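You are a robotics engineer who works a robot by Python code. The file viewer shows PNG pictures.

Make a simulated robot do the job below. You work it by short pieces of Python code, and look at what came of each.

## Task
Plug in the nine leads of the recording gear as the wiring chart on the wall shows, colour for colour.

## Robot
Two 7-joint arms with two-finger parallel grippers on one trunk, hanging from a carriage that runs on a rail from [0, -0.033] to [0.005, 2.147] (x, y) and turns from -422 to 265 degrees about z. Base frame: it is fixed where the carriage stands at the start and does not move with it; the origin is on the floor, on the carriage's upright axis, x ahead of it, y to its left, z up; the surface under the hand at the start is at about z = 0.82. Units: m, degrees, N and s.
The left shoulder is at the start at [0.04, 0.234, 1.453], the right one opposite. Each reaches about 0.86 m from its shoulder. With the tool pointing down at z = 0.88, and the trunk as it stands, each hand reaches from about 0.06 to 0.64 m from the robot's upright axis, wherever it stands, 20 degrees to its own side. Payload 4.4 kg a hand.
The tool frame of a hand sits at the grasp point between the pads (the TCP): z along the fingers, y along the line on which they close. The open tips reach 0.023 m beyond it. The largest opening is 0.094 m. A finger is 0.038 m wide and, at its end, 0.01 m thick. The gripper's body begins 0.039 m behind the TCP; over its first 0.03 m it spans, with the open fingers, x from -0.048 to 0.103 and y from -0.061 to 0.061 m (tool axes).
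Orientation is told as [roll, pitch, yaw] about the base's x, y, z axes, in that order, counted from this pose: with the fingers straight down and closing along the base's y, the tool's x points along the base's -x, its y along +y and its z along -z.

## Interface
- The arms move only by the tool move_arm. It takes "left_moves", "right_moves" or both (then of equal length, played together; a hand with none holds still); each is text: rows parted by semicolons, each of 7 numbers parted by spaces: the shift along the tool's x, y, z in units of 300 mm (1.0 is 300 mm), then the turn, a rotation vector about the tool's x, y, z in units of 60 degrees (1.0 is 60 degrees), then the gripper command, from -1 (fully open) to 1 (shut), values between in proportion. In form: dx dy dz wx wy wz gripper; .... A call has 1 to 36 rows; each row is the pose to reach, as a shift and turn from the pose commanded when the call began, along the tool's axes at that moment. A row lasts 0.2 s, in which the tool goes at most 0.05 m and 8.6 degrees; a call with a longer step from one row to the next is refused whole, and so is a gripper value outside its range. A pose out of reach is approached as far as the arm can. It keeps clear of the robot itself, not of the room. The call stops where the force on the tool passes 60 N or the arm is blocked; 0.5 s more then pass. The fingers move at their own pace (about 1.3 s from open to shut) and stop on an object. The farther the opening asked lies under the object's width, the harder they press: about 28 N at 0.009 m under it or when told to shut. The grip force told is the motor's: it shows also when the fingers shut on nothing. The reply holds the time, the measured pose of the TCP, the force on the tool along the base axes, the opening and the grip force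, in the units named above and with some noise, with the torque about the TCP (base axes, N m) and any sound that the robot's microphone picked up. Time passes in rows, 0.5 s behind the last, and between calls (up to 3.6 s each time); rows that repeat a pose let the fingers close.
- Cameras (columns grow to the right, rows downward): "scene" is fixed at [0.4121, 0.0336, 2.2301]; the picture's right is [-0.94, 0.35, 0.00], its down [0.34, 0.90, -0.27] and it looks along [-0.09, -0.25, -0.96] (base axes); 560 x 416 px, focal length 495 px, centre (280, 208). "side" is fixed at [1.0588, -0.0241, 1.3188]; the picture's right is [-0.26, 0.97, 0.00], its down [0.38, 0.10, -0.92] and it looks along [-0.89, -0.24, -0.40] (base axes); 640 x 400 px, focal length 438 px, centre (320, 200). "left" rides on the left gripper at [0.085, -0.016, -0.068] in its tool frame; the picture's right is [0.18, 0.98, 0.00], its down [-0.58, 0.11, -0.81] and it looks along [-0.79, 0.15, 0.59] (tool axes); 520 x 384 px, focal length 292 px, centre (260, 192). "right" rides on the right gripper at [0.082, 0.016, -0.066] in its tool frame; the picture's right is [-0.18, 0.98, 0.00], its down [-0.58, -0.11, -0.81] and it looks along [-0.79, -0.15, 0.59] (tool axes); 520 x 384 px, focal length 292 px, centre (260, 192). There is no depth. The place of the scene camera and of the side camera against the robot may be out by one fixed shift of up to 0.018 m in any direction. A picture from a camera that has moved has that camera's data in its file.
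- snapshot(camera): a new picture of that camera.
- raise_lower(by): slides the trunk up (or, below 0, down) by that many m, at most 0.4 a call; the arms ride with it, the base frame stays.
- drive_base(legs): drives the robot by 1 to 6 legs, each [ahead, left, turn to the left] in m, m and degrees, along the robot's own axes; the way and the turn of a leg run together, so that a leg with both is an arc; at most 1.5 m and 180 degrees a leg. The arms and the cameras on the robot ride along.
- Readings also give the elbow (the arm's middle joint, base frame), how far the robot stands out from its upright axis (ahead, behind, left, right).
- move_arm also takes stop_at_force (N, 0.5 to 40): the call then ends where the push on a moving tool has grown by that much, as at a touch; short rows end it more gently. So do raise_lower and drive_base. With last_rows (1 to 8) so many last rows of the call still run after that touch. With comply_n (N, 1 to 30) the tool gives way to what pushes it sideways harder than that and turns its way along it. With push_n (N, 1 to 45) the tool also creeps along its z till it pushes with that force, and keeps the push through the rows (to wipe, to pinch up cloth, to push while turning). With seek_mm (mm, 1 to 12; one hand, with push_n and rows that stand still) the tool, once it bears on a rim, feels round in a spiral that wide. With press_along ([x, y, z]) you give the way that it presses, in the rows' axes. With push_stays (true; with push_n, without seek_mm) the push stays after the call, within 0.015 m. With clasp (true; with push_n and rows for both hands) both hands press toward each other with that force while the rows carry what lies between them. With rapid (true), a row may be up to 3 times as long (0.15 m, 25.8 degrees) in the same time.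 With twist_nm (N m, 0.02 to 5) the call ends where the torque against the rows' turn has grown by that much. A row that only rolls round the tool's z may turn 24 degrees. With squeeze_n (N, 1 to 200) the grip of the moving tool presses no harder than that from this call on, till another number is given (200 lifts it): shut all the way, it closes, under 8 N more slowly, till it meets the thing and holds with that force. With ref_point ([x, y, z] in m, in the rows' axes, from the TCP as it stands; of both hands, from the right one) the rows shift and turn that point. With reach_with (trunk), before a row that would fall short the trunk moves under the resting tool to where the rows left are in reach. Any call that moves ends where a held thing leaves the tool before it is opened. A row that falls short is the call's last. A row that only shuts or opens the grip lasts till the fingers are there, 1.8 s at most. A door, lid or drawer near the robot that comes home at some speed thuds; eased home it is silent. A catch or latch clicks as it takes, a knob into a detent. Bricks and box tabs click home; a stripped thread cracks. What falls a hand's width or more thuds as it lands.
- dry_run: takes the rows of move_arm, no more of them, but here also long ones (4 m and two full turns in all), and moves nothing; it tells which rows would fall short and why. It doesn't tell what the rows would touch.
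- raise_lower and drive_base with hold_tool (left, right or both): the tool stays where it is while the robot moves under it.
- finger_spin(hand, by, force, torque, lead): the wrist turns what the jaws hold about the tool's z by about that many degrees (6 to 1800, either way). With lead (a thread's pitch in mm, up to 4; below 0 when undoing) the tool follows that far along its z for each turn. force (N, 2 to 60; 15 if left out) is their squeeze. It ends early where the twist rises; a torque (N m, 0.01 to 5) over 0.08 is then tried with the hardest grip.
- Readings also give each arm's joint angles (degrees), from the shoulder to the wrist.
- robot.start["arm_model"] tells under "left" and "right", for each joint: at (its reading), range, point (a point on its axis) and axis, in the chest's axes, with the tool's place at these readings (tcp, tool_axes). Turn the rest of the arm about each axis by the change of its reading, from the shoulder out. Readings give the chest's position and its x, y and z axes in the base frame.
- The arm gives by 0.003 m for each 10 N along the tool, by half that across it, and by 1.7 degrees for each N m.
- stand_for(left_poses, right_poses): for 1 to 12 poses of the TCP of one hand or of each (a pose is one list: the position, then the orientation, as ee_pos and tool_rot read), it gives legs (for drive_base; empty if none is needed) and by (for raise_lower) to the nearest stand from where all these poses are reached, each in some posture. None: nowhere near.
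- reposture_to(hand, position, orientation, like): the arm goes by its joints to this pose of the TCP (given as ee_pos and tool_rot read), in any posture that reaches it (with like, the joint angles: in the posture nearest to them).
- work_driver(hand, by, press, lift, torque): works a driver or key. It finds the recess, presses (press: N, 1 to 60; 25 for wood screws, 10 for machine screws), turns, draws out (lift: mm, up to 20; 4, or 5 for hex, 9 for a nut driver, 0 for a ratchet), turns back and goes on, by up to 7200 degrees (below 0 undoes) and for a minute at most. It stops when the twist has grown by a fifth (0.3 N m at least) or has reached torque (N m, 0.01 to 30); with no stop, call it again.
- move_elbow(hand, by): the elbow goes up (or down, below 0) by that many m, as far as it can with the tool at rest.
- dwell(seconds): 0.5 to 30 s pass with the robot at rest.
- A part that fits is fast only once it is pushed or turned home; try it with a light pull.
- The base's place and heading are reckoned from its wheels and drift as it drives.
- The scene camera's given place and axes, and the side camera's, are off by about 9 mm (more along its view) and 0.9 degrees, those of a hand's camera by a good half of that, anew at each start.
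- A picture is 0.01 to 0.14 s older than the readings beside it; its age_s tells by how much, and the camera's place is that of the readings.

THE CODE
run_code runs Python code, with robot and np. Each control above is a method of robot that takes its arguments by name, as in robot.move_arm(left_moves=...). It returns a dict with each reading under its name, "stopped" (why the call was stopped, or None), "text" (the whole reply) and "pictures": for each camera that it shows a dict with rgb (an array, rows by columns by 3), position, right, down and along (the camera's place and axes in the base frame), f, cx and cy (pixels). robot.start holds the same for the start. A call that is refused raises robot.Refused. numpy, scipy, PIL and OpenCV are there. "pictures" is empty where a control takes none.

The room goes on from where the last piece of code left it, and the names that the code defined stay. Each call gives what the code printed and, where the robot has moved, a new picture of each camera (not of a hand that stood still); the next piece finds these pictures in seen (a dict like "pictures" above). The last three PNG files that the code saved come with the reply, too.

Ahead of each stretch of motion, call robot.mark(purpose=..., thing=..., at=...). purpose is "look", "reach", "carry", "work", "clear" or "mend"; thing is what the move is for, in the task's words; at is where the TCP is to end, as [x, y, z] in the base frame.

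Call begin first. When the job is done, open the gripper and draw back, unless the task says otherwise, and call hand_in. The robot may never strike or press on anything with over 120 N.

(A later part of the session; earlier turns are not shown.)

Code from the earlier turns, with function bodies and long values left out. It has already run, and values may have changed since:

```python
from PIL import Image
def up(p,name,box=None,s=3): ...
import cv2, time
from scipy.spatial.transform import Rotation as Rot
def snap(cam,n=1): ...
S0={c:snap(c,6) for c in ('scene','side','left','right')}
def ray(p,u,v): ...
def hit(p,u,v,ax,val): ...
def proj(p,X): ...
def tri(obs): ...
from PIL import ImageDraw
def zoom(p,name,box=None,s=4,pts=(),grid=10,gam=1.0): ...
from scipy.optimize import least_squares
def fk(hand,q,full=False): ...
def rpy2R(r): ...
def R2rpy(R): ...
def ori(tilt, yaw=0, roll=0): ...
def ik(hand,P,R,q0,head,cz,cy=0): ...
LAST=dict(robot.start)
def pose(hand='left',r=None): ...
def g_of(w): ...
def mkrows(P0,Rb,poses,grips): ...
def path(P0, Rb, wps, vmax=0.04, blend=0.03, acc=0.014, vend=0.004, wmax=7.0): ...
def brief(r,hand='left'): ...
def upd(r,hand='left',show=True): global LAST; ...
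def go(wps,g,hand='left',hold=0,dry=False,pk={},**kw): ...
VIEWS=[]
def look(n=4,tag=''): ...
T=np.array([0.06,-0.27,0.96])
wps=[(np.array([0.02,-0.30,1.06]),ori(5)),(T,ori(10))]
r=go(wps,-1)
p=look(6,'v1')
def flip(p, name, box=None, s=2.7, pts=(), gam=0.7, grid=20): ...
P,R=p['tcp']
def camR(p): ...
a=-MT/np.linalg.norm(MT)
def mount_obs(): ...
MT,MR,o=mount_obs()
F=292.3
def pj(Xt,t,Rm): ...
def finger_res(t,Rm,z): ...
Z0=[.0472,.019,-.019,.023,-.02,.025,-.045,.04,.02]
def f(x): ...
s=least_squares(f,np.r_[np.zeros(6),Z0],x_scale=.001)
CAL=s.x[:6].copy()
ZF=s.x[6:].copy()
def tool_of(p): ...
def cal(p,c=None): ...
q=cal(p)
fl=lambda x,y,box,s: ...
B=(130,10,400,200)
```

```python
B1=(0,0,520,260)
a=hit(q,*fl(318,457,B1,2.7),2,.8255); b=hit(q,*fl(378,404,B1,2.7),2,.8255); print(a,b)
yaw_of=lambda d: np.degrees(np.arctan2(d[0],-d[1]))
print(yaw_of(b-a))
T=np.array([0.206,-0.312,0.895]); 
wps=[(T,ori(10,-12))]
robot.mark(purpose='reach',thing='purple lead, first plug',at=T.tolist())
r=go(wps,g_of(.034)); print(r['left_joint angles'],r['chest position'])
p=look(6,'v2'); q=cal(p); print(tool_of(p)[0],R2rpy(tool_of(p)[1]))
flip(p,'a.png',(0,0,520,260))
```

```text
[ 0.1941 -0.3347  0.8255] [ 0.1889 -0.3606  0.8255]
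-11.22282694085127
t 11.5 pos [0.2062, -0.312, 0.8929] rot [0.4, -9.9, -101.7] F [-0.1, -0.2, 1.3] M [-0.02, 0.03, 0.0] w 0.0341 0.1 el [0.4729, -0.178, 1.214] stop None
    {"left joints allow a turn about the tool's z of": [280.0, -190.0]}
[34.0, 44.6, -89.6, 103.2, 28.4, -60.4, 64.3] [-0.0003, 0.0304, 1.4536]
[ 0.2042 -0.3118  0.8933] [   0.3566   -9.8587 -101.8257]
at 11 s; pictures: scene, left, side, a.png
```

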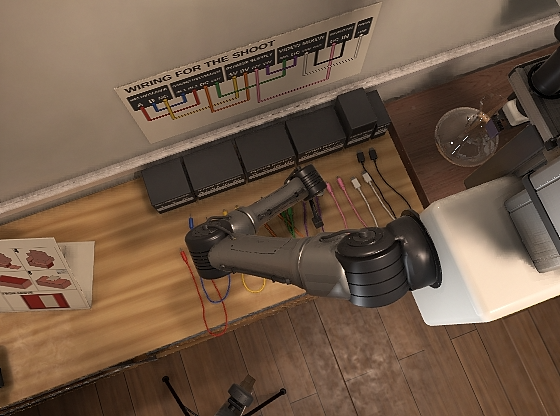

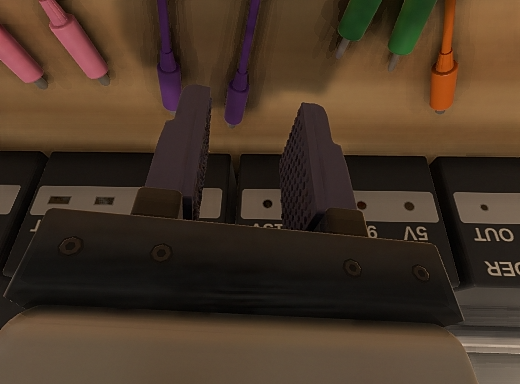

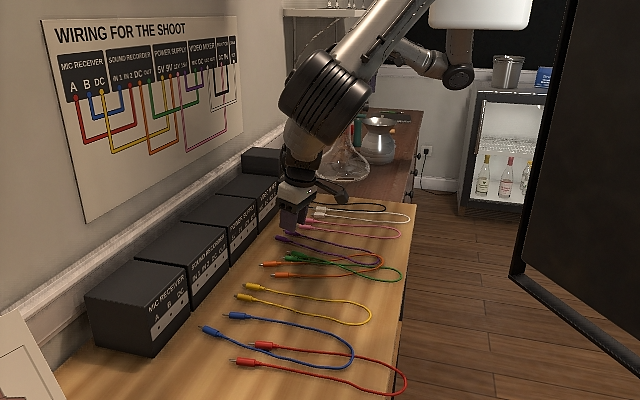

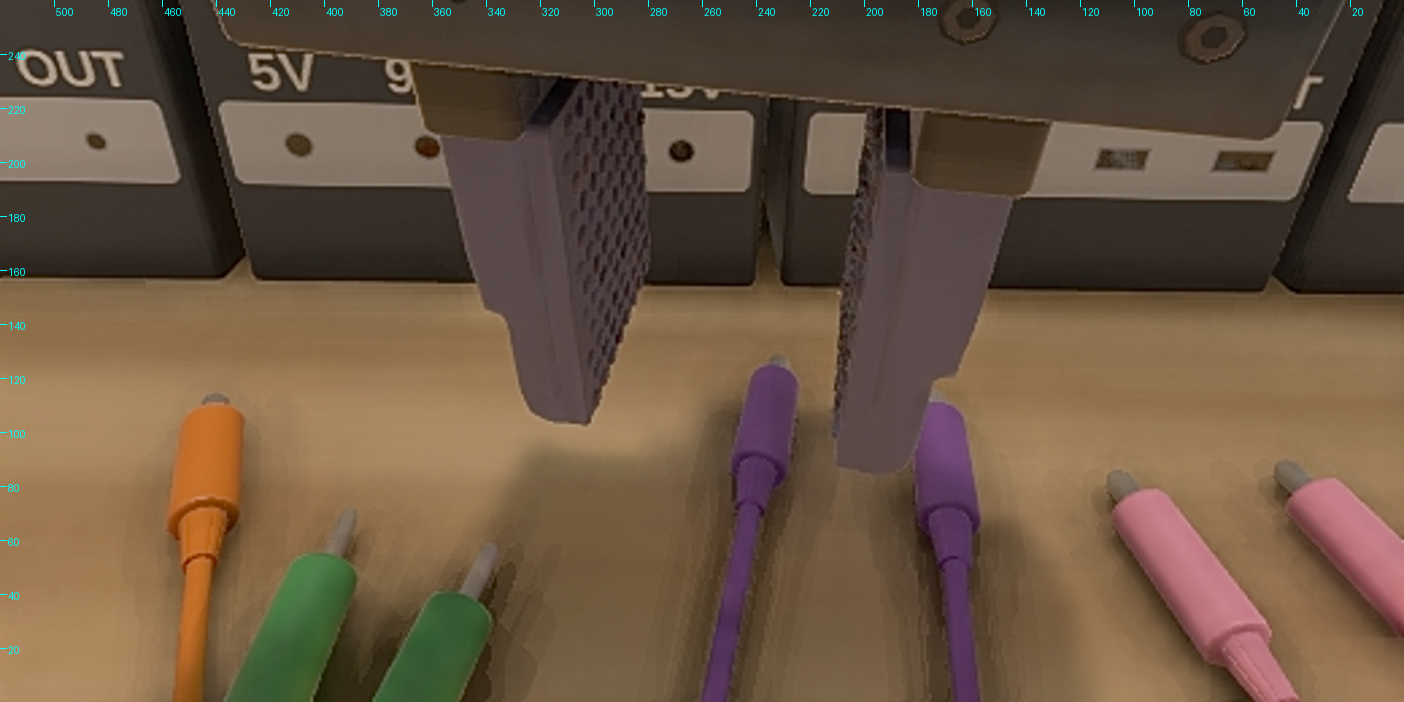

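```python
from scipy import ndimage as ndi
def blob(p,u,v,rad=9):
    # centre of the dark socket opening in the light strip
    a=p['rgb'].astype(float); g=a[...,2]*.6+a[...,1]*.3+a[...,0]*.1
    s=6; x0,y0=int(u-rad),int(v-rad*.8); w=g[y0:y0+int(1.6*rad)+1,x0:x0+2*rad+1]
    w=cv2.resize(w,None,fx=s,fy=s,interpolation=cv2.INTER_CUBIC)
    bg=np.percentile(w,70); cy,cx=int((v-y0)*s),int((u-x0)*s)
    lo=np.percentile(w[max(cy-12,0):cy+12,max(cx-12,0):cx+12],30)
    m=ndi.binary_fill_holes(w<(bg*.55+lo*.45)); L,n=ndi.label(m)
    best=None
    for i in range(1,n+1):
        yy,xx=np.nonzero(L==i)
        if len(yy)<100 or yy.min()==0 or xx.min()==0 or yy.max()==w.shape[0]-1 or xx.max()==w.shape[1]-1: continue
        hull=cv2.convexHull(np.c_[xx,yy].astype(np.int32)); M=cv2.moments(hull)
        c=np.array([M['m10']/M['m00']+.5,M['m01']/M['m00']+.5]); d=np.hypot(c[0]-cx,c[1]-cy)
        if best is None or d<best[0]: best=(d,c/s+[x0,y0],M['m00']/s/s)
    return None if best is None else (best[1],best[2])
v1,v2=VIEWS[1],VIEWS[2]
OBS=[]  # (view, socket, u, v)
for n,(x,y) in dict(vMIC=(507,246),vDC=(596,257),vUSB=(686,270),vOUT=(781,282),mDC=(935,302),p5=(141,197),p9=(217,207),rOUT=(28,183)).items():
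    b=blob(v1,*fl(x,y,B1,2.7),rad=12 if n in('vUSB','vOUT') else 7); print(n,b)
    if b: OBS.append((v1,n,*b[0]))
for n,(x,y) in dict(vUSB=(1122,159),vOUT=(1243,161),p15=(681,151),p5=(298,145),rOUT=(96,141)).items():
    b=blob(v2,*fl(x,y,B1,2.7),rad=14 if n in('vUSB','vOUT') else 8); print(n,b)
    if b: OBS.append((v2,n,*b[0]))
for n in ('vUSB','vOUT','p5','rOUT'): print(n,tri([(cal(o[0]),o[2],o[3]) for o in OBS if o[1]==n]))
flip(v2,'a.png',(150,20,470,140),4.5,grid=10,gam=.6)
flip(v2,'b.png',(0,0,160,220),6,grid=10,gam=.6)
```

```text
vMIC (array([332.0913, 168.8651]), 13.194444444444445)
vDC (array([299.4825, 164.5146]), 30.23611111111111)
vUSB (array([265.5719, 160.0148]), 73.97222222222221)
vOUT (array([230.5884, 155.3803]), 89.22222222222223)
mDC (array([173.3936, 147.8325]), 35.97222222222222)
p5 (array([467.602 , 186.8024]), 24.51388888888889)
p9 (array([439.5956, 183.0784]), 24.555555555555557)
rOUT (array([509.486 , 192.3135]), 11.333333333333334)
vUSB (array([104.2642, 200.9311]), 154.30555555555557)
vOUT (array([ 59.5113, 200.1714]), 156.11111111111111)
p15 (array([267.6323, 203.877 ]), 61.833333333333336)
p5 (array([409.2496, 206.2688]), 67.45833333333333)
rOUT (array([484.3825, 207.5503]), 33.06944444444444)
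vUSB (array([ 0.0916, -0.4073,  0.8652]), [[-0.0, -0.5], [0.1, 0.6]])
vOUT (array([ 0.058 , -0.4073,  0.8652]), [[-0.0, -0.4], [0.1, 0.5]])
p5 (array([ 0.3122, -0.4079,  0.8648]), [[-0.1, -0.4], [0.3, 0.6]])
rOUT (array([ 0.3648, -0.4082,  0.8646]), [[-0.2, -0.4], [0.4, 0.6]])
at 11 s; pictures: a.png, b.png
```

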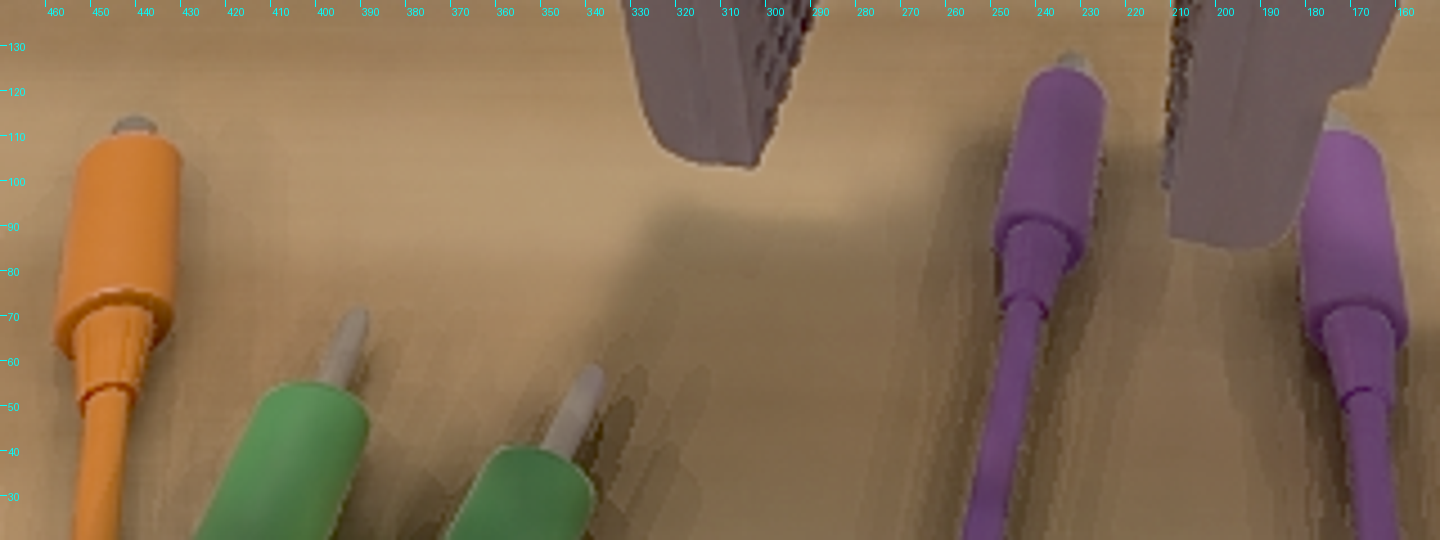

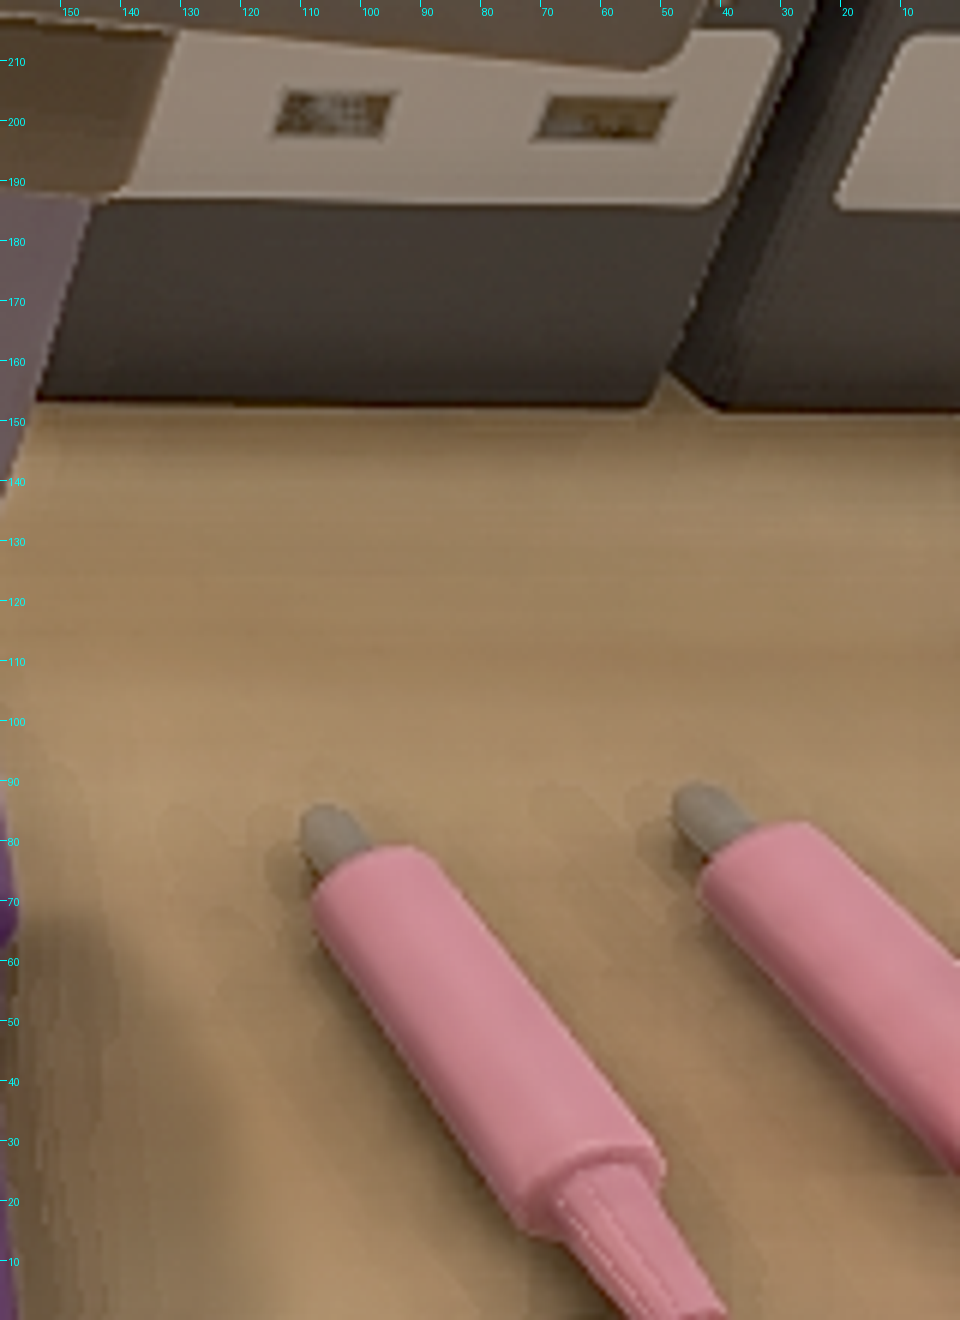

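```python
def frame(yaw,pitch=0,roll=0):
    y,pt=np.radians(yaw),np.radians(pitch)
    d=np.array([np.sin(y)*np.cos(pt),-np.cos(y)*np.cos(pt),np.sin(pt)]); s=np.array([np.cos(y),np.sin(y),0.]); u=np.cross(d,s)
    if u[2]<0:u=-u
    c,sn=np.cos(np.radians(roll)),np.sin(np.radians(roll))
    return d,c*s+sn*u,-sn*s+c*u
def sil(q,m):
    # m: C (body centre), yaw, pitch, r (or hw,hh), L -> 3D silhouette points and their tangents
    d,s,u=frame(m['yaw'],m.get('pitch',0),m.get('roll',0)); C=np.array(m['C']); L=m['L']; pts=[];tan=[];inn=[]
    v=q['position']-C; vs,vu=v@s,v@u
    if 'r' in m:
        r=m['r']; a0=np.arctan2(vu,vs); da=np.arccos(r/np.hypot(vs,vu)); ring=lambda a:r*(np.cos(a)*s+np.sin(a)*u); dr=lambda a:-np.sin(a)*s+np.cos(a)*u
        for sg in(-1,1):
            for t in np.linspace(-.42,.42,12): pts.append(C+d*L*t+ring(a0+sg*da)); tan.append(d)
        for a in np.linspace(-1.05,1.05,10): pts.append(C+d*L/2+ring(a0+a)); tan.append(dr(a0+a))
        for sg in(-1,1):
            for a in np.linspace(1.75,2.15,4): pts.append(C-d*L/2+ring(a0+sg*a)); tan.append(dr(a0+sg*a))
    else:
        hw,hh=m['hw'],m['hh']
        for sg in(-1,1):
            zz=-hh if sg*vs>hw else hh
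            for t in np.linspace(-.4,.4,12): pts.append(C+d*L*t+sg*hw*s+zz*u); tan.append(d)
        for t in np.linspace(-.8,.8,10): pts.append(C+d*L/2+t*hw*s+hh*u); tan.append(s)
        for t in (-.85,-.72,-.6,.6,.72,.85): pts.append(C-d*L/2+t*hw*s-hh*u); tan.append(s)
    return np.array(pts),np.array(tan)
def feat(a,mode):
    a=a.astype(float)+4; S=a.sum(-1,keepdims=True)
    return np.concatenate([a/S*3,np.log(S)*(.12 if mode=='c' else .6)],-1)
def edges(q,m,rng):
    X,Tn=sil(q,m); U=proj(q,X); Tt=proj(q,X+Tn*1e-4)-U; Tt/=np.linalg.norm(Tt,axis=1)[:,None]; N=np.c_[-Tt[:,1],Tt[:,0]]
    c=proj(q,m['C']); N*=np.sign(np.sum((U-c)*N,1))[:,None]
    Fm=feat(q['rgb'],'c' if 'r' in m else 'i'); ts=np.arange(-rng-1.5,rng+1.51,.25)
    G=U[:,None,:]+N[:,None,:]*ts[None,:,None]
    pr=np.stack([ndi.map_coordinates(Fm[...,k],[G[...,1]-.5,G[...,0]-.5],order=1,mode='nearest') for k in range(4)],-1)
    d,s,u=frame(m['yaw'],m.get('pitch',0)); cc=proj(q,[np.array(m['C'])+d*m['L']*t+u*m.get('r',m.get('hh'))*.6 for t in np.linspace(-.25,.25,7)])
    fg=np.median(np.stack([ndi.map_coordinates(Fm[...,k],[cc[:,1]-.5,cc[:,0]-.5],order=1,mode='nearest') for k in range(4)],-1),0)
    E=[];W=[]
    for i in range(len(U)):
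        dist=np.linalg.norm(pr[i]-fg,axis=1); dist=ndi.gaussian_filter1d(dist,2); g=np.gradient(dist)
        g2=g*np.exp(-.5*(ts/(rng*.9))**2); j=np.argmax(g2[4:-4])+4
        lo,hi=max(j-5,0),j+6; ww=np.clip(g[lo:hi],0,None)**2; t=(ts[lo:hi]*ww).sum()/max(ww.sum(),1e-12)
        ok=2<U[i,0]<518 and 2<U[i,1]<382
        E.append(U[i]+N[i]*t); W.append(g[j]*ok)
    W=np.array(W); W=np.clip(W/np.percentile(W,60),0,1)
    return np.array(E),N,W
def fitplug(qs,m,free=('x','y','yaw'),rngs=(6,4,2.5,2)):
    m=dict(m); m['C']=np.array(m['C'],float)
    def put(x):
        k=dict(m); k['C']=m['C'].copy()
        for n,v in zip(free,x):
            if n in 'xyz': k['C']['xyz'.index(n)]+=v*.001
            elif n in('yaw','pitch','roll'): k[n]=m.get(n,0)+v*3
            else: k[n]=m[n]+v*.001
        return k
    for rng in rngs:
        Es=[edges(q,m,rng) for q in qs]
        def f(x):
            k=put(x); return np.concatenate([np.sum((proj(q,sil(q,k)[0])-E)*N,1)*W for q,(E,N,W) in zip(qs,Es)]+[x*.02])
        s=least_squares(f,np.zeros(len(free)),loss='cauchy',f_scale=.6); m=put(s.x)
    m['err']=float(np.median(abs(s.fun))); return m
def showfit(q,m,name=None,s=6,half=55):
    c=proj(q,m['C']); box=(max(c[0]-half,0),max(c[1]-half,0),min(c[0]+half,520),min(c[1]+half,384))
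    im=flip(q,None,box,s,grid=10,gam=.6); box=[int(b) for b in box]; d=ImageDraw.Draw(im)
    for x,y in proj(q,sil(q,m)[0]):
        x,y=(box[2]-x)*s,(box[3]-y)*s; d.ellipse([x-1.5,y-1.5,x+1.5,y+1.5],fill=(0,255,255))
    if name: im.save(name)
    return im
def hcat(ims,name):
    W=sum(i.width for i in ims);H=max(i.height for i in ims); o=Image.new('RGB',(W,H)); x=0
    for i in ims: o.paste(i,(x,0)); x+=i.width
    o.save(name)
q1,q2=cal(v1),cal(v2)
def init(q,rear,front,z,**k):
    a=hit(q,*rear,2,z); b=hit(q,*front,2,z); return dict(C=(a+b)/2,yaw=yaw_of(b-a),**k)
m=init(q2,fl(1243,648,B1,2.7),fl(1138,505,B1,2.7),.8305,r=.0055,L=.028)
m=fitplug([q2],m); m=fitplug([q1,q2],m,free=('x','y','z','yaw','r','L')); print(m); mp1=m
m=init(q2,fl(758,472,B1,2.7),fl(775,381,B1,2.7),.8305,r=.0055,L=.028)
m=fitplug([q2],m); m=fitplug([q1,q2],m,free=('x','y','z','yaw','r','L')); print(m); mu1=m
hcat([showfit(q1,mp1),showfit(q2,mp1)],'a.png');hcat([showfit(q1,mu1),showfit(q2,mu1)],'b.png')
for xy in [(253,279),(752,286),(783,286),(1266,291)]: print(hit(q2,*fl(*xy,B1,2.7),1,-.4077))
```

```text
{'C': array([ 0.119 , -0.3102,  0.8263]), 'yaw': np.float64(4.153917940301701), 'r': np.float64(0.005971308514419449), 'L': np.float64(0.027300660195595017), 'err': 0.1015821774893266}
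{'C': array([ 0.1917, -0.3461,  0.8268]), 'yaw': np.float64(-12.80676997008335), 'r': np.float64(0.005805404143777001), 'L': np.float64(0.026593307997755306), 'err': 0.1353998936508871}
[ 0.3332 -0.4077  0.8222]
[ 0.1899 -0.4077  0.822 ]
[ 0.1808 -0.4077  0.8221]
[ 0.0363 -0.4077  0.8226]
at 11 s; pictures: a.png, b.png
```

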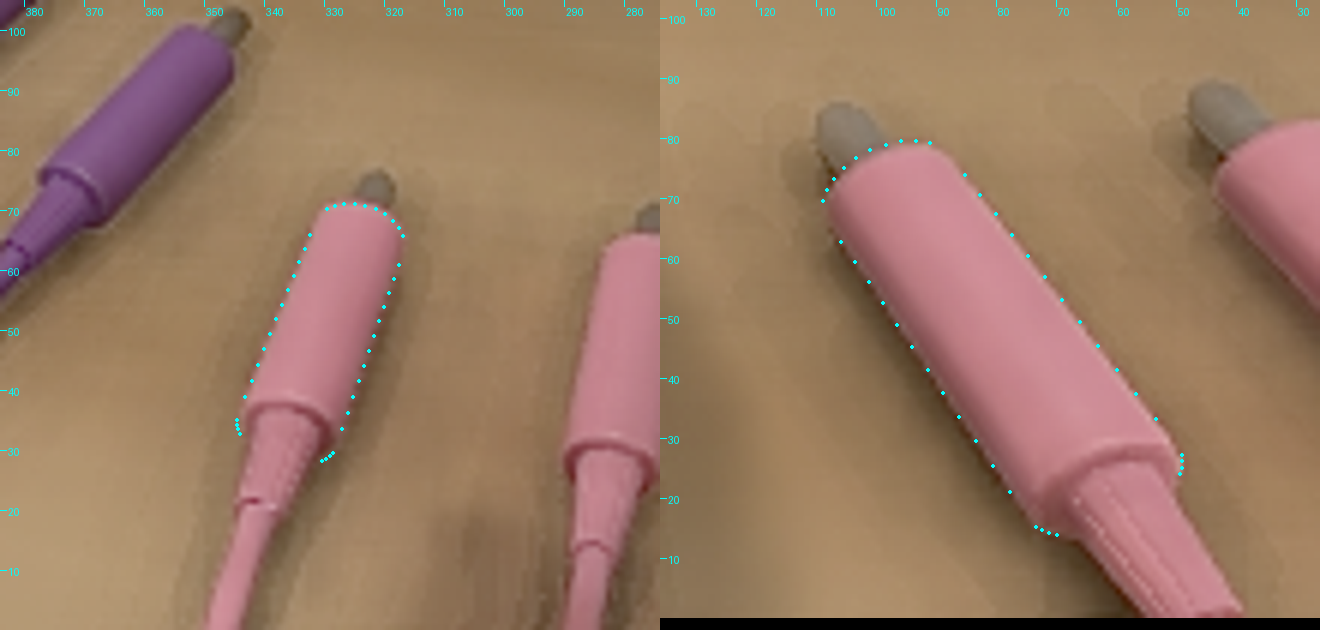

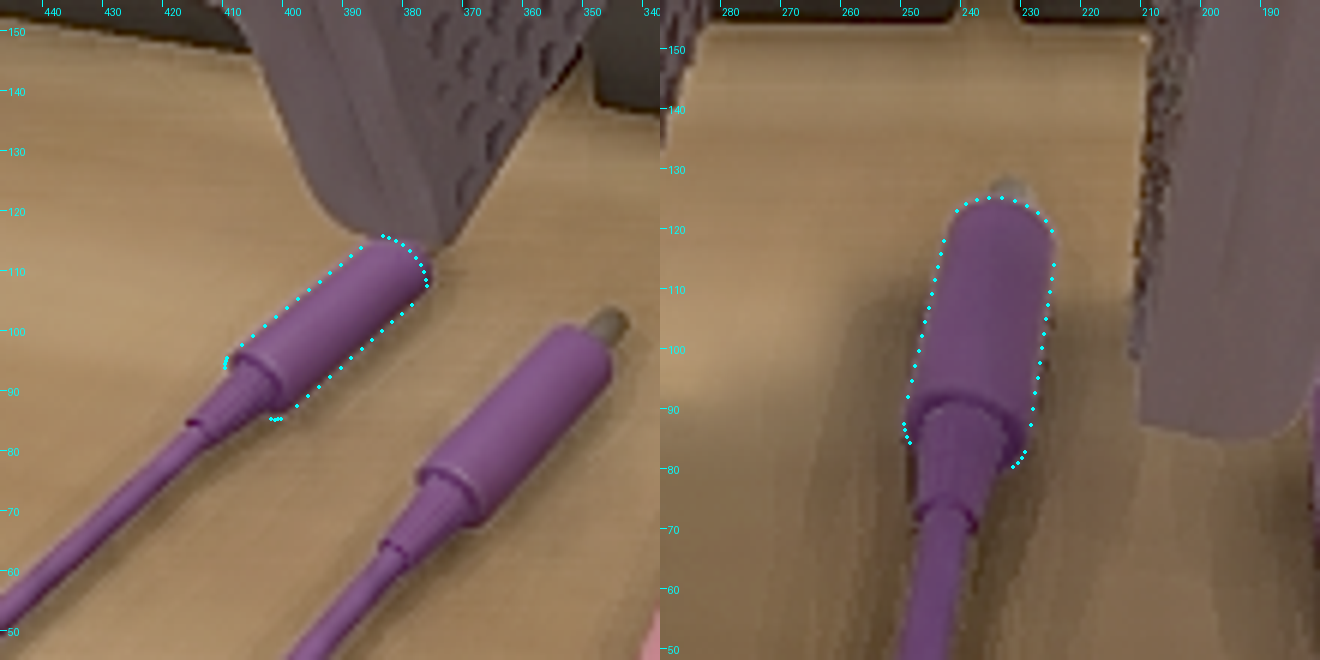

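```python
ZT=0.821
def pose(hand='left',r=None):
    if hand=='left' and r is None:
        return tool_of(snap('left'))
    r=r or LAST; return np.array(r[hand+'_ee_pos']),rpy2R(r[hand+'_tool_rot'])
def look(n=4,tag=''):
    p=snap('left',n); p['tag']=tag; p['tcp']=pose('left',LAST); p['w']=LAST['left_grip_width']; VIEWS.append(p); return p
KC=np.array([.019,0,.023])
def grasp_pose(m,tilt=5,gap=.0025,clear=.001):
    d,s,u=frame(m['yaw']); R=ori(tilt,m['yaw'])
    K=np.array(m['C'])+d*(m['L']/2-gap-.038*np.cos(np.radians(tilt))); K[2]=ZT+clear
    return K-R@KC,R
print('tip',tri([(q1,380-405/6,106-187/6),(q2,160-328/6,220-833/6)])) 
m=dict(mu1); m['L']=.027
G,RG=grasp_pose(m); print(G)
robot.mark(purpose='reach',thing='purple lead, first plug',at=G.tolist())
r=go([(G+[0,0,.025],RG),(G+[0,0,.005],RG)],g_of(.026))
p=look(4,'v3'); q=cal(p); print(pose()[0],R2rpy(pose()[1]))
m3=fitplug([q],m); print(m3)
hcat([showfit(q,m3,half=80,s=4.5)],'a.png'); flip(p,'b.png',(0,0,520,260))
```

```text
tip (array([ 0.1159, -0.3376,  0.8206]), [[0.3, -1.6], [0.6, 2.3]])
[ 0.1939 -0.3365  0.8466]
t 12.8 pos [0.1959, -0.3365, 0.8525] rot [-0.2, -5.3, -102.8] F [0.7, 0.2, -0.2] M [-0.02, -0.01, 0.03] w 0.0264 0.0 el [0.44, -0.197, 1.1981] stop None
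    {"left joints allow a turn about the tool's z of": [270.0, -190.0]}
[ 0.1967 -0.3351  0.8535] [  -0.0065   -5.4547 -102.8763]
{'C': array([ 0.194 , -0.3458,  0.8268]), 'yaw': np.float64(-12.973687501734082), 'r': np.float64(0.005805404143777001), 'L': 0.027, 'err': 0.3425581461201944}
at 13 s; pictures: scene, left, side, a.png, b.png
```

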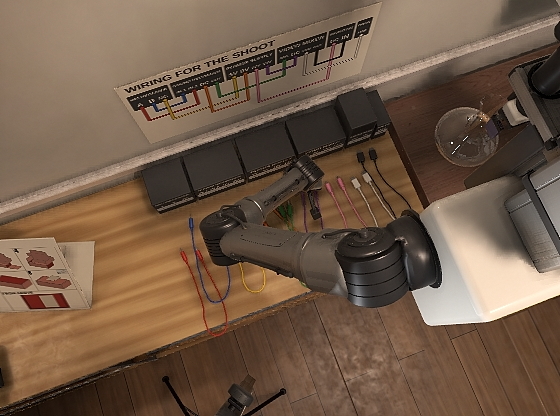

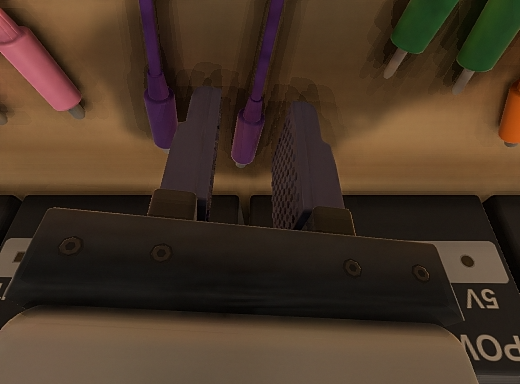

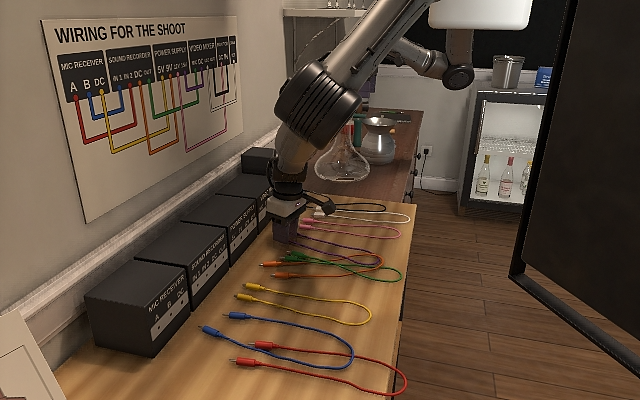

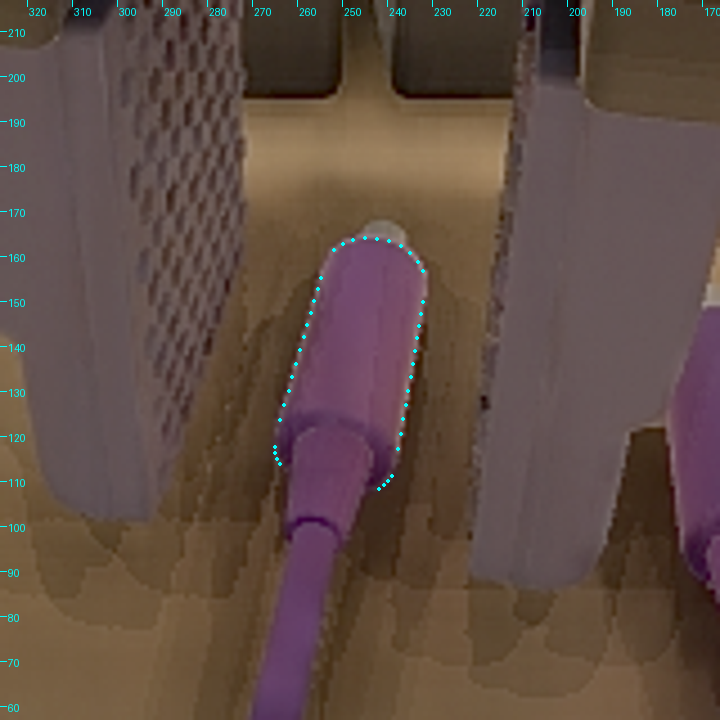

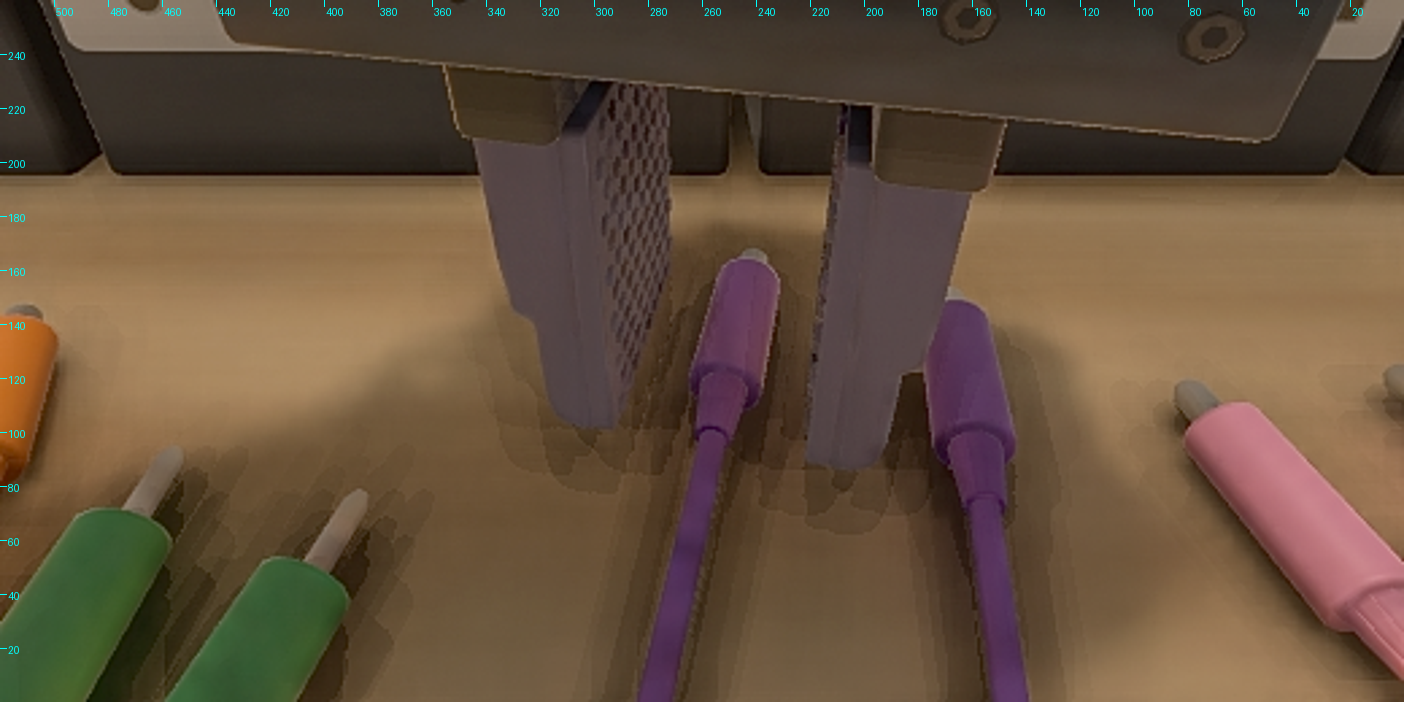

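```python
print(tool_of(r['pictures']['left'])[0] if 'left' in r['pictures'] else None, tool_of(v1)[0])
EST=dict(P=np.array([0.1958,-0.3362,0.8528]),R=ori(5.2,-12.8),n=3)
def pose(hand='left',r=None):
    if hand=='left' and r is None: return EST['P'].copy(),EST['R'].copy()
    r=r or LAST; return np.array(r[hand+'_ee_pos']),rpy2R(r[hand+'_tool_rot'])
def meas(r):
    P,R=pose('left',r); P2,R2=tool_of(snap('left'))
    return P*.7+P2*.3, Rot.from_matrix([R,R2]).mean().as_matrix()
def track(r,target=None):
    P,R=meas(r)
    if target is None or r['stopped']: EST.update(P=P,R=R,n=1); return
    k=1/(min(EST['n'],2)+1); e=P-target[0]
    EST.update(P=target[0]+k*e,R=Rot.from_matrix([target[1],R]).mean([1-k,k]).as_matrix(),n=EST['n']+1)
    print('   track err mm',np.round(e*1000,1))
def run(ps,gs,free=True,**kw):
    P0,Rb=pose(); r=upd(robot.move_arm(left_moves=mkrows(P0,Rb,ps,gs),**kw)); track(r,ps[-1] if free else None); return r
def go(wps,g,hold=0,dry=False,pk={},free=True,**kw):
    P0,Rb=pose(); ps=path(P0,Rb,wps,**pk); ps+= [ps[-1]]*hold
    gs=[g(i,len(ps)) if callable(g) else g for i in range(len(ps))]
    if dry: return robot.dry_run(left_moves=mkrows(P0,Rb,ps,gs))['text']
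    return run(ps,gs,free,**kw)
def cal(p,c=None):
    c=CAL if c is None else c
    P,R=p['est'] if 'est' in p else tool_of(p); Rc=R@Rot.from_rotvec(c[3:6]).as_matrix()@MR
    q=dict(p); q.update(position=P+R@(MT+c[:3]),right=Rc[:,0],down=Rc[:,1],along=Rc[:,2]); return q
def look(n=4,tag=''):
    p=snap('left',n); p['tag']=tag; p['tcp']=pose('left',LAST); p['est']=pose(); p['w']=LAST['left_grip_width']; VIEWS.append(p); return p
v3=VIEWS[3]; v3['est']=pose()
v2['est']=(np.array([0.2059,-0.3118,0.8935]),Rot.from_matrix([tool_of(v2)[1],v2['tcp'][1],ori(10,-12)]).mean().as_matrix())
v1['est']=(np.array([0.0601,-0.2705,0.9600]),Rot.from_matrix([tool_of(v1)[1],v1['tcp'][1],ori(10,0)]).mean().as_matrix())
m=fitplug([cal(v1),cal(v2),cal(v3)],m3,free=('x','y','z','yaw','r','L')); print(m)
m=fitplug([cal(v3)],m); print(m)
G,RG=grasp_pose(m); print(G)
P0,Rb=pose()
ps=[(np.r_[G[:2],z],RG) for z in np.arange(P0[2]-.0015,G[2]-.0045,-.0012)]
r=run(ps,[g_of(.026)]*len(ps),free=False,stop_at_force=2.5); print(r['text']); print(EST)
```

```text
None [ 0.0603 -0.2708  0.9598]
{'C': array([ 0.193 , -0.3477,  0.8254]), 'yaw': np.float64(-12.836298678918899), 'r': np.float64(0.005959327228732277), 'L': np.float64(0.026981132391811807), 'err': 0.14973054140385317}
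{'C': array([ 0.1931, -0.3476,  0.8254]), 'yaw': np.float64(-12.920350080697476), 'r': np.float64(0.005959327228732277), 'L': np.float64(0.026981132391811807), 'err': 0.14885411862772885}
[ 0.1953 -0.3379  0.8466]
t 15.1 pos [0.1962, -0.3394, 0.8444] rot [-0.1, -4.8, -102.9] F [-0.3, 0.9, 0.3] M [-0.02, 0.01, 0.01] w 0.0263 0.0 el [0.4313, -0.1987, 1.1956] stop stopped in row 8 (left hand): the force on the tool changed by as much as was asked; the commanded pose now lies on the row's line, as far along as the tool got
    {"left joints allow a turn about the tool's z of": [270.0, -190.0], 'stopped in row 8 (left hand)': "the force on the tool changed by as much as was asked; the commanded pose now lies on the row's line, as far along as the tool got"}
time_s: 15.1
left_ee_pos: [0.1962, -0.3394, 0.8444]
left_tool_rot: [-0.1, -4.8, -102.9]
left_wrist_force: [-0.3, 0.9, 0.3]
left_moment: [-0.02, 0.01, 0.01]
left_grip_width: 0.0263
left_finger_force: 0.0
left_joint angles: [35.0, 37.1, -90.0, 88.1, 37.4, -56.1, 55.1]
left_elbow: [0.4313, -0.1987, 1.1956]
right_ee_pos: [-0.3087, -0.2402, 1.1095]
right_tool_rot: [0.1, 0.0, -90.5]
right_wrist_force: [0.5, -0.1, 0.0]
right_moment: [0.01, 0.0, 0.01]
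right_grip_width: 0.0941
right_finger_force: 0.0
right_joint angles: [-11.7, 37.9, -5.1, 139.5, 39.9, -114.9, 34.5]
right_elbow: [-0.4627, 0.0233, 1.1581]
left joints allow a turn about the tool's z of: [270.0, -190.0]
trunk travel left (down, up): [-0.591, 0.179]
robot x, y, heading: [0.0022, 0.0288, -90.5]
stands out: [0.413, 0.094, 0.506, 0.542]
chest position: [-0.0003, 0.0303, 1.4536]
chest axes: [[-0.0093, -1.0, 0.0], [1.0, -0.0093, 0.0], [0.0, 0.0, 1.0]]
stopped in row 8 (left hand): the force on the tool changed by as much as was asked; the commanded pose now lies on the row's line, as far along as the tool got
{'P': array([ 0.1966, -0.3389,  0.8446]), 'R': array([[ 0.2214,  0.975 , -0.0204],
       [ 0.9716, -0.2224, -0.0813],
       [-0.0838, -0.0018, -0.9965]]), 'n': 1}
at 15 s; pictures: scene, left, side
```

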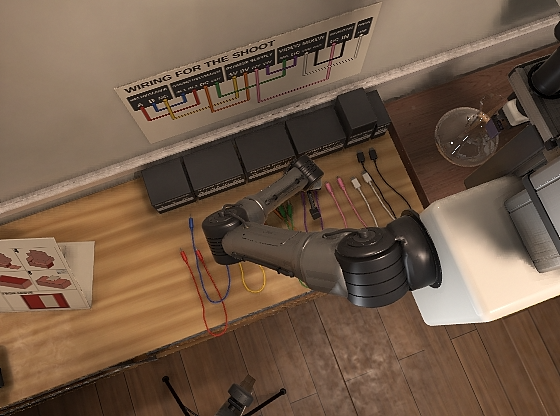

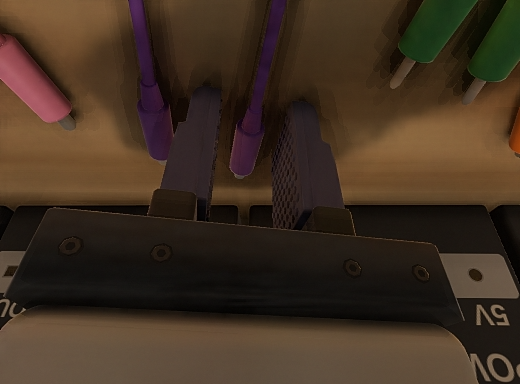

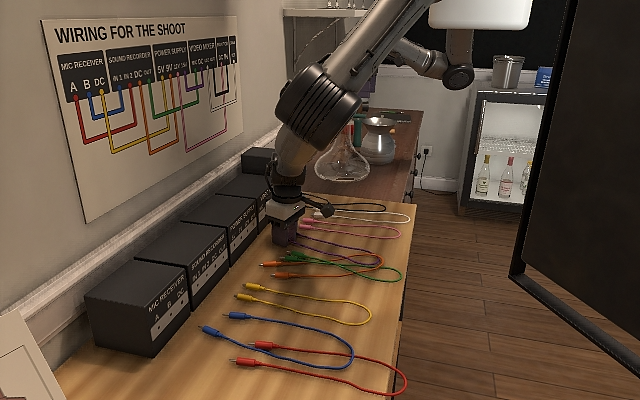

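```python
ZT=0.8198
v4=look(4,'v4')
SN=['A','B','mcDC','IN1','IN2','rDC','rOUT','p5','p9','p12','p15','vMIC','vDC','vUSB','vOUT','mDC','mIN','dUSB']
UNIT=dict(zip(SN,[0,0,0,1,1,1,1,2,2,2,2,3,3,3,3,4,4,5])); IDX=dict(zip(SN,[0,1,2,0,1,2,3,0,1,2,3,0,1,2,3,0,1,0]))
b=blob(v4,475,274,10); print(b); OBS.append((v4,'p5',*b[0]))
UX0=np.array([.592,.470,.313,.161,.004,-.088])
def bundle(verbose=True):
    global CAL,ZF,SOCK,BX
    vs=[]; 
    for o in OBS:
        if not any(o[0] is v for v in vs): vs.append(o[0])
    vi=[next(i for i,v in enumerate(vs) if v is o[0]) for o in OBS]
    def sock(x,n):
        sp,y0,sl,z0,zs=x[15:20]; X=x[20+UNIT[n]]-sp*IDX[n]
        return np.array([X,y0+sl*(X-.25)+x[26+UNIT[n]],z0+zs*(X-.25)])
    def f(x):
        c=x[:6]; Rm=Rot.from_rotvec(c[3:]).as_matrix()@MR
        r=[finger_res(MT+c[:3],Rm,x[6:15]),c[:3]/.004,c[3:]/.008,[(x[15]-.0345)/.002,x[17]/.02,x[19]/.002],(x[20:26]-UX0)/.02,x[26:32]/.0003]
        D=x[32:].reshape(-1,6); cams=[]
        for v,d in zip(vs,D):
            P,R=v['est']; R=Rot.from_rotvec(d[3:]).as_matrix()@R; cams.append((P+d[:3]+R@(MT+c[:3]),R@Rm)); r+=[d[:3]/.0005,d[3:]/.0025]
        for o,i in zip(OBS,vi): r.append((pj(sock(x,o[1]),*cams[i])-o[2:4])/.3)
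        for n,X,sg in TRUTH: r.append((sock(x,n)-X)/sg)
        return np.concatenate(r)
    x0=np.r_[CAL,ZF,.0345,-.409,0,.864,0,UX0,np.zeros(6),np.zeros(6*len(vs))]
    s=least_squares(f,x0,x_scale=.001,loss='soft_l1',f_scale=2); x=s.x; BX=x
    CAL=x[:6].copy(); ZF=x[6:15].copy(); SOCK={n:sock(x,n) for n in SN}
    for v,d in zip(vs,x[32:].reshape(-1,6)): v['adj']=d
    sd=np.sqrt(np.diag(np.linalg.inv(s.jac.T@s.jac)))
    if verbose: print('CAL',x[:3],np.degrees(x[3:6]),'sp,y,sl,z,zs',x[15:20],'sd',sd[15:20],'ux',x[20:26],'cost',s.cost,len(s.fun))
TRUTH=[]
bundle(); 
for v in VIEWS:
    if 'adj' in v: print(v['tag'],v['adj'][:3]*1000,np.degrees(v['adj'][3:]))
print(SOCK['p15'])
m4=fitplug([cal(v4)],m,free=('x','y','yaw')); print(m4)
print(fitplug([cal(v) for v in (v1,v2,v3,v4)],m,free=('x','y','z','yaw','r','L')))
q1,q2=cal(v1),cal(v2)
mp=fitplug([q1,q2],mp1,free=('x','y','z','yaw','r','L')); print(mp)
d,_,_=frame(mp['yaw'])
pts=lambda q:[proj(q,mp['C']+d*(mp['L']/2+t)) for t in (0,.005,.0075,.01,.0125)]
hcat([flip(q1,None,(300,50,345,95),14,pts(q1)),flip(q2,None,(80,55,125,100),14,pts(q2))],'a.png')
```

```text
(array([475.5937, 275.0331]), 126.375)
CAL [ 0.0003  0.0035 -0.0054] [ 0.0706 -0.2408 -0.1973] sp,y,sl,z,zs [ 0.0339 -0.4091 -0.0007  0.8641 -0.0006] sd [0.0002 0.0015 0.0039 0.0011 0.0016] ux [ 0.592   0.4693  0.3149  0.16    0.0054 -0.088 ] cost 5.251281358549365 95
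v1 [-0.0154  0.0142 -0.1076] [0.0233 0.0516 0.0142]
v2 [0.1611 0.0756 0.1365] [-0.0157 -0.0966  0.0226]
v4 [-0.1462 -0.0899 -0.0283] [ 0.0053  0.0008 -0.0299]
[ 0.2131 -0.4091  0.8641]
{'C': array([ 0.1939, -0.348 ,  0.8254]), 'yaw': np.float64(-13.032534748433514), 'r': np.float64(0.005959327228732277), 'L': np.float64(0.026981132391811807), 'err': 0.14300952132948497}
{'C': array([ 0.1931, -0.3477,  0.8254]), 'yaw': np.float64(-12.632808369519593), 'r': np.float64(0.005966279756344269), 'L': np.float64(0.02703965425975903), 'err': 0.259892797947189}
{'C': array([ 0.1196, -0.311 ,  0.8254]), 'yaw': np.float64(4.200560240319603), 'r': np.float64(0.00603404102275937), 'L': np.float64(0.027502483833452107), 'err': 0.09933195355394445}
at 15 s; pictures: a.png
```

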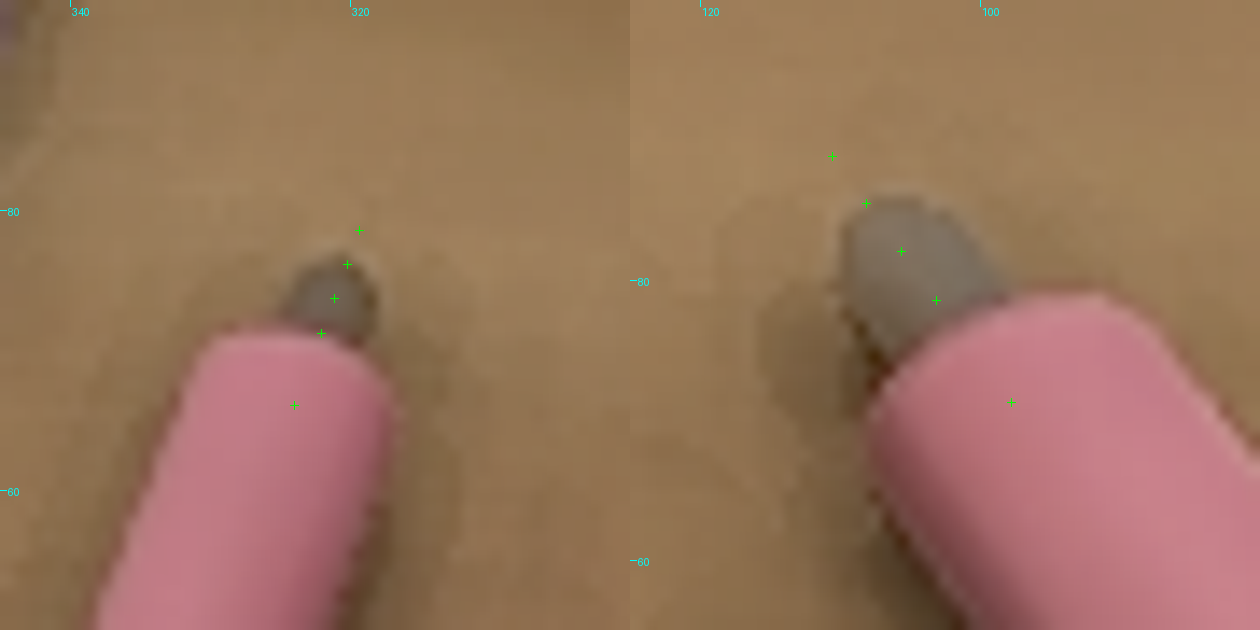

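```python
print('unit top',hit(q1,*fl(800,138,B1,2.7),1,-.4095),hit(q1,*fl(800,131,B1,2.7),1,-.4115))
HELD={}
def set_held(m,P,R,tip):
    d,s,u=frame(m['yaw'],m.get('pitch',0)); f=R.T@(np.array(m['C'])+d*m['L']/2-P); a=R.T@d
    f[1]=0; a[1]=0; a/=np.linalg.norm(a); HELD.clear(); HELD.update(f=f,a=a,tip=tip,m=dict(m))
    print('held front',f,'tilt',np.degrees(np.arctan2(a[2],-a[0])))
def ins_pose(n,out,dx=0,dz=0):
    # tool pose with the plug's shoulder `out` in front of socket n
    a=HELD['a']; R=ori(np.degrees(np.arctan2(a[2],-a[0])),YAWP)
    return SOCK[n]+[dx,out,dz]-R@HELD['f'],R
YAWP=0.
P0,Rb=pose(); Pg=P0+[0,0,.0004]
set_held(m4,Pg,Rb,.0095)
T,RT=ins_pose('p15',.0155); print(T)
robot.mark(purpose='reach',thing='purple lead, first plug',at=Pg.tolist())
r=run([(Pg,Rb),(Pg,Rb)],[g_of(.026),1])
robot.mark(purpose='carry',thing='purple plug to POWER SUPPLY 15V',at=T.tolist())
r=go([(np.r_[Pg[0],Pg[1]-.002,T[2]+.002],Rb),(T+[0,.015,0.001],RT),(T,RT)],1,pk=dict(blend=.015,vmax=.025))
p=look(4,'v5'); flip(p,'a.png',(0,0,520,260),pts=[proj(cal(p),SOCK[n]) for n in SN[7:15]])
```

```text
unit top [ 0.0569 -0.4095  0.9193] [ 0.0571 -0.4115  0.9209]
held front [-0.0212  0.      0.0215] tilt 4.8096118840650846
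[ 0.2131 -0.3706  0.8837]
t 16.0 pos [0.1964, -0.3387, 0.8459] rot [-0.1, -4.8, -102.9] F [-0.1, 0.4, 0.9] M [-0.01, -0.02, 0.03] w 0.0106 28.0 el [0.4364, -0.1966, 1.1933] stop None
    {"left joints allow a turn about the tool's z of": [270.0, -190.0]}
   track err mm [-0.2  0.5  1.2]
t 17.5 pos [0.211, -0.3698, 0.8833] rot [-0.1, -4.8, -90.1] F [-0.1, -0.5, 0.2] M [0.0, 0.0, 0.03] w 0.0106 28.3 el [0.4471, -0.2002, 1.2065] stop None
    {"left joints allow a turn about the tool's z of": [270.0, -180.0]}
   track err mm [-2.2  1.1 -0.8]
at 18 s; pictures: scene, left, side, a.png
```

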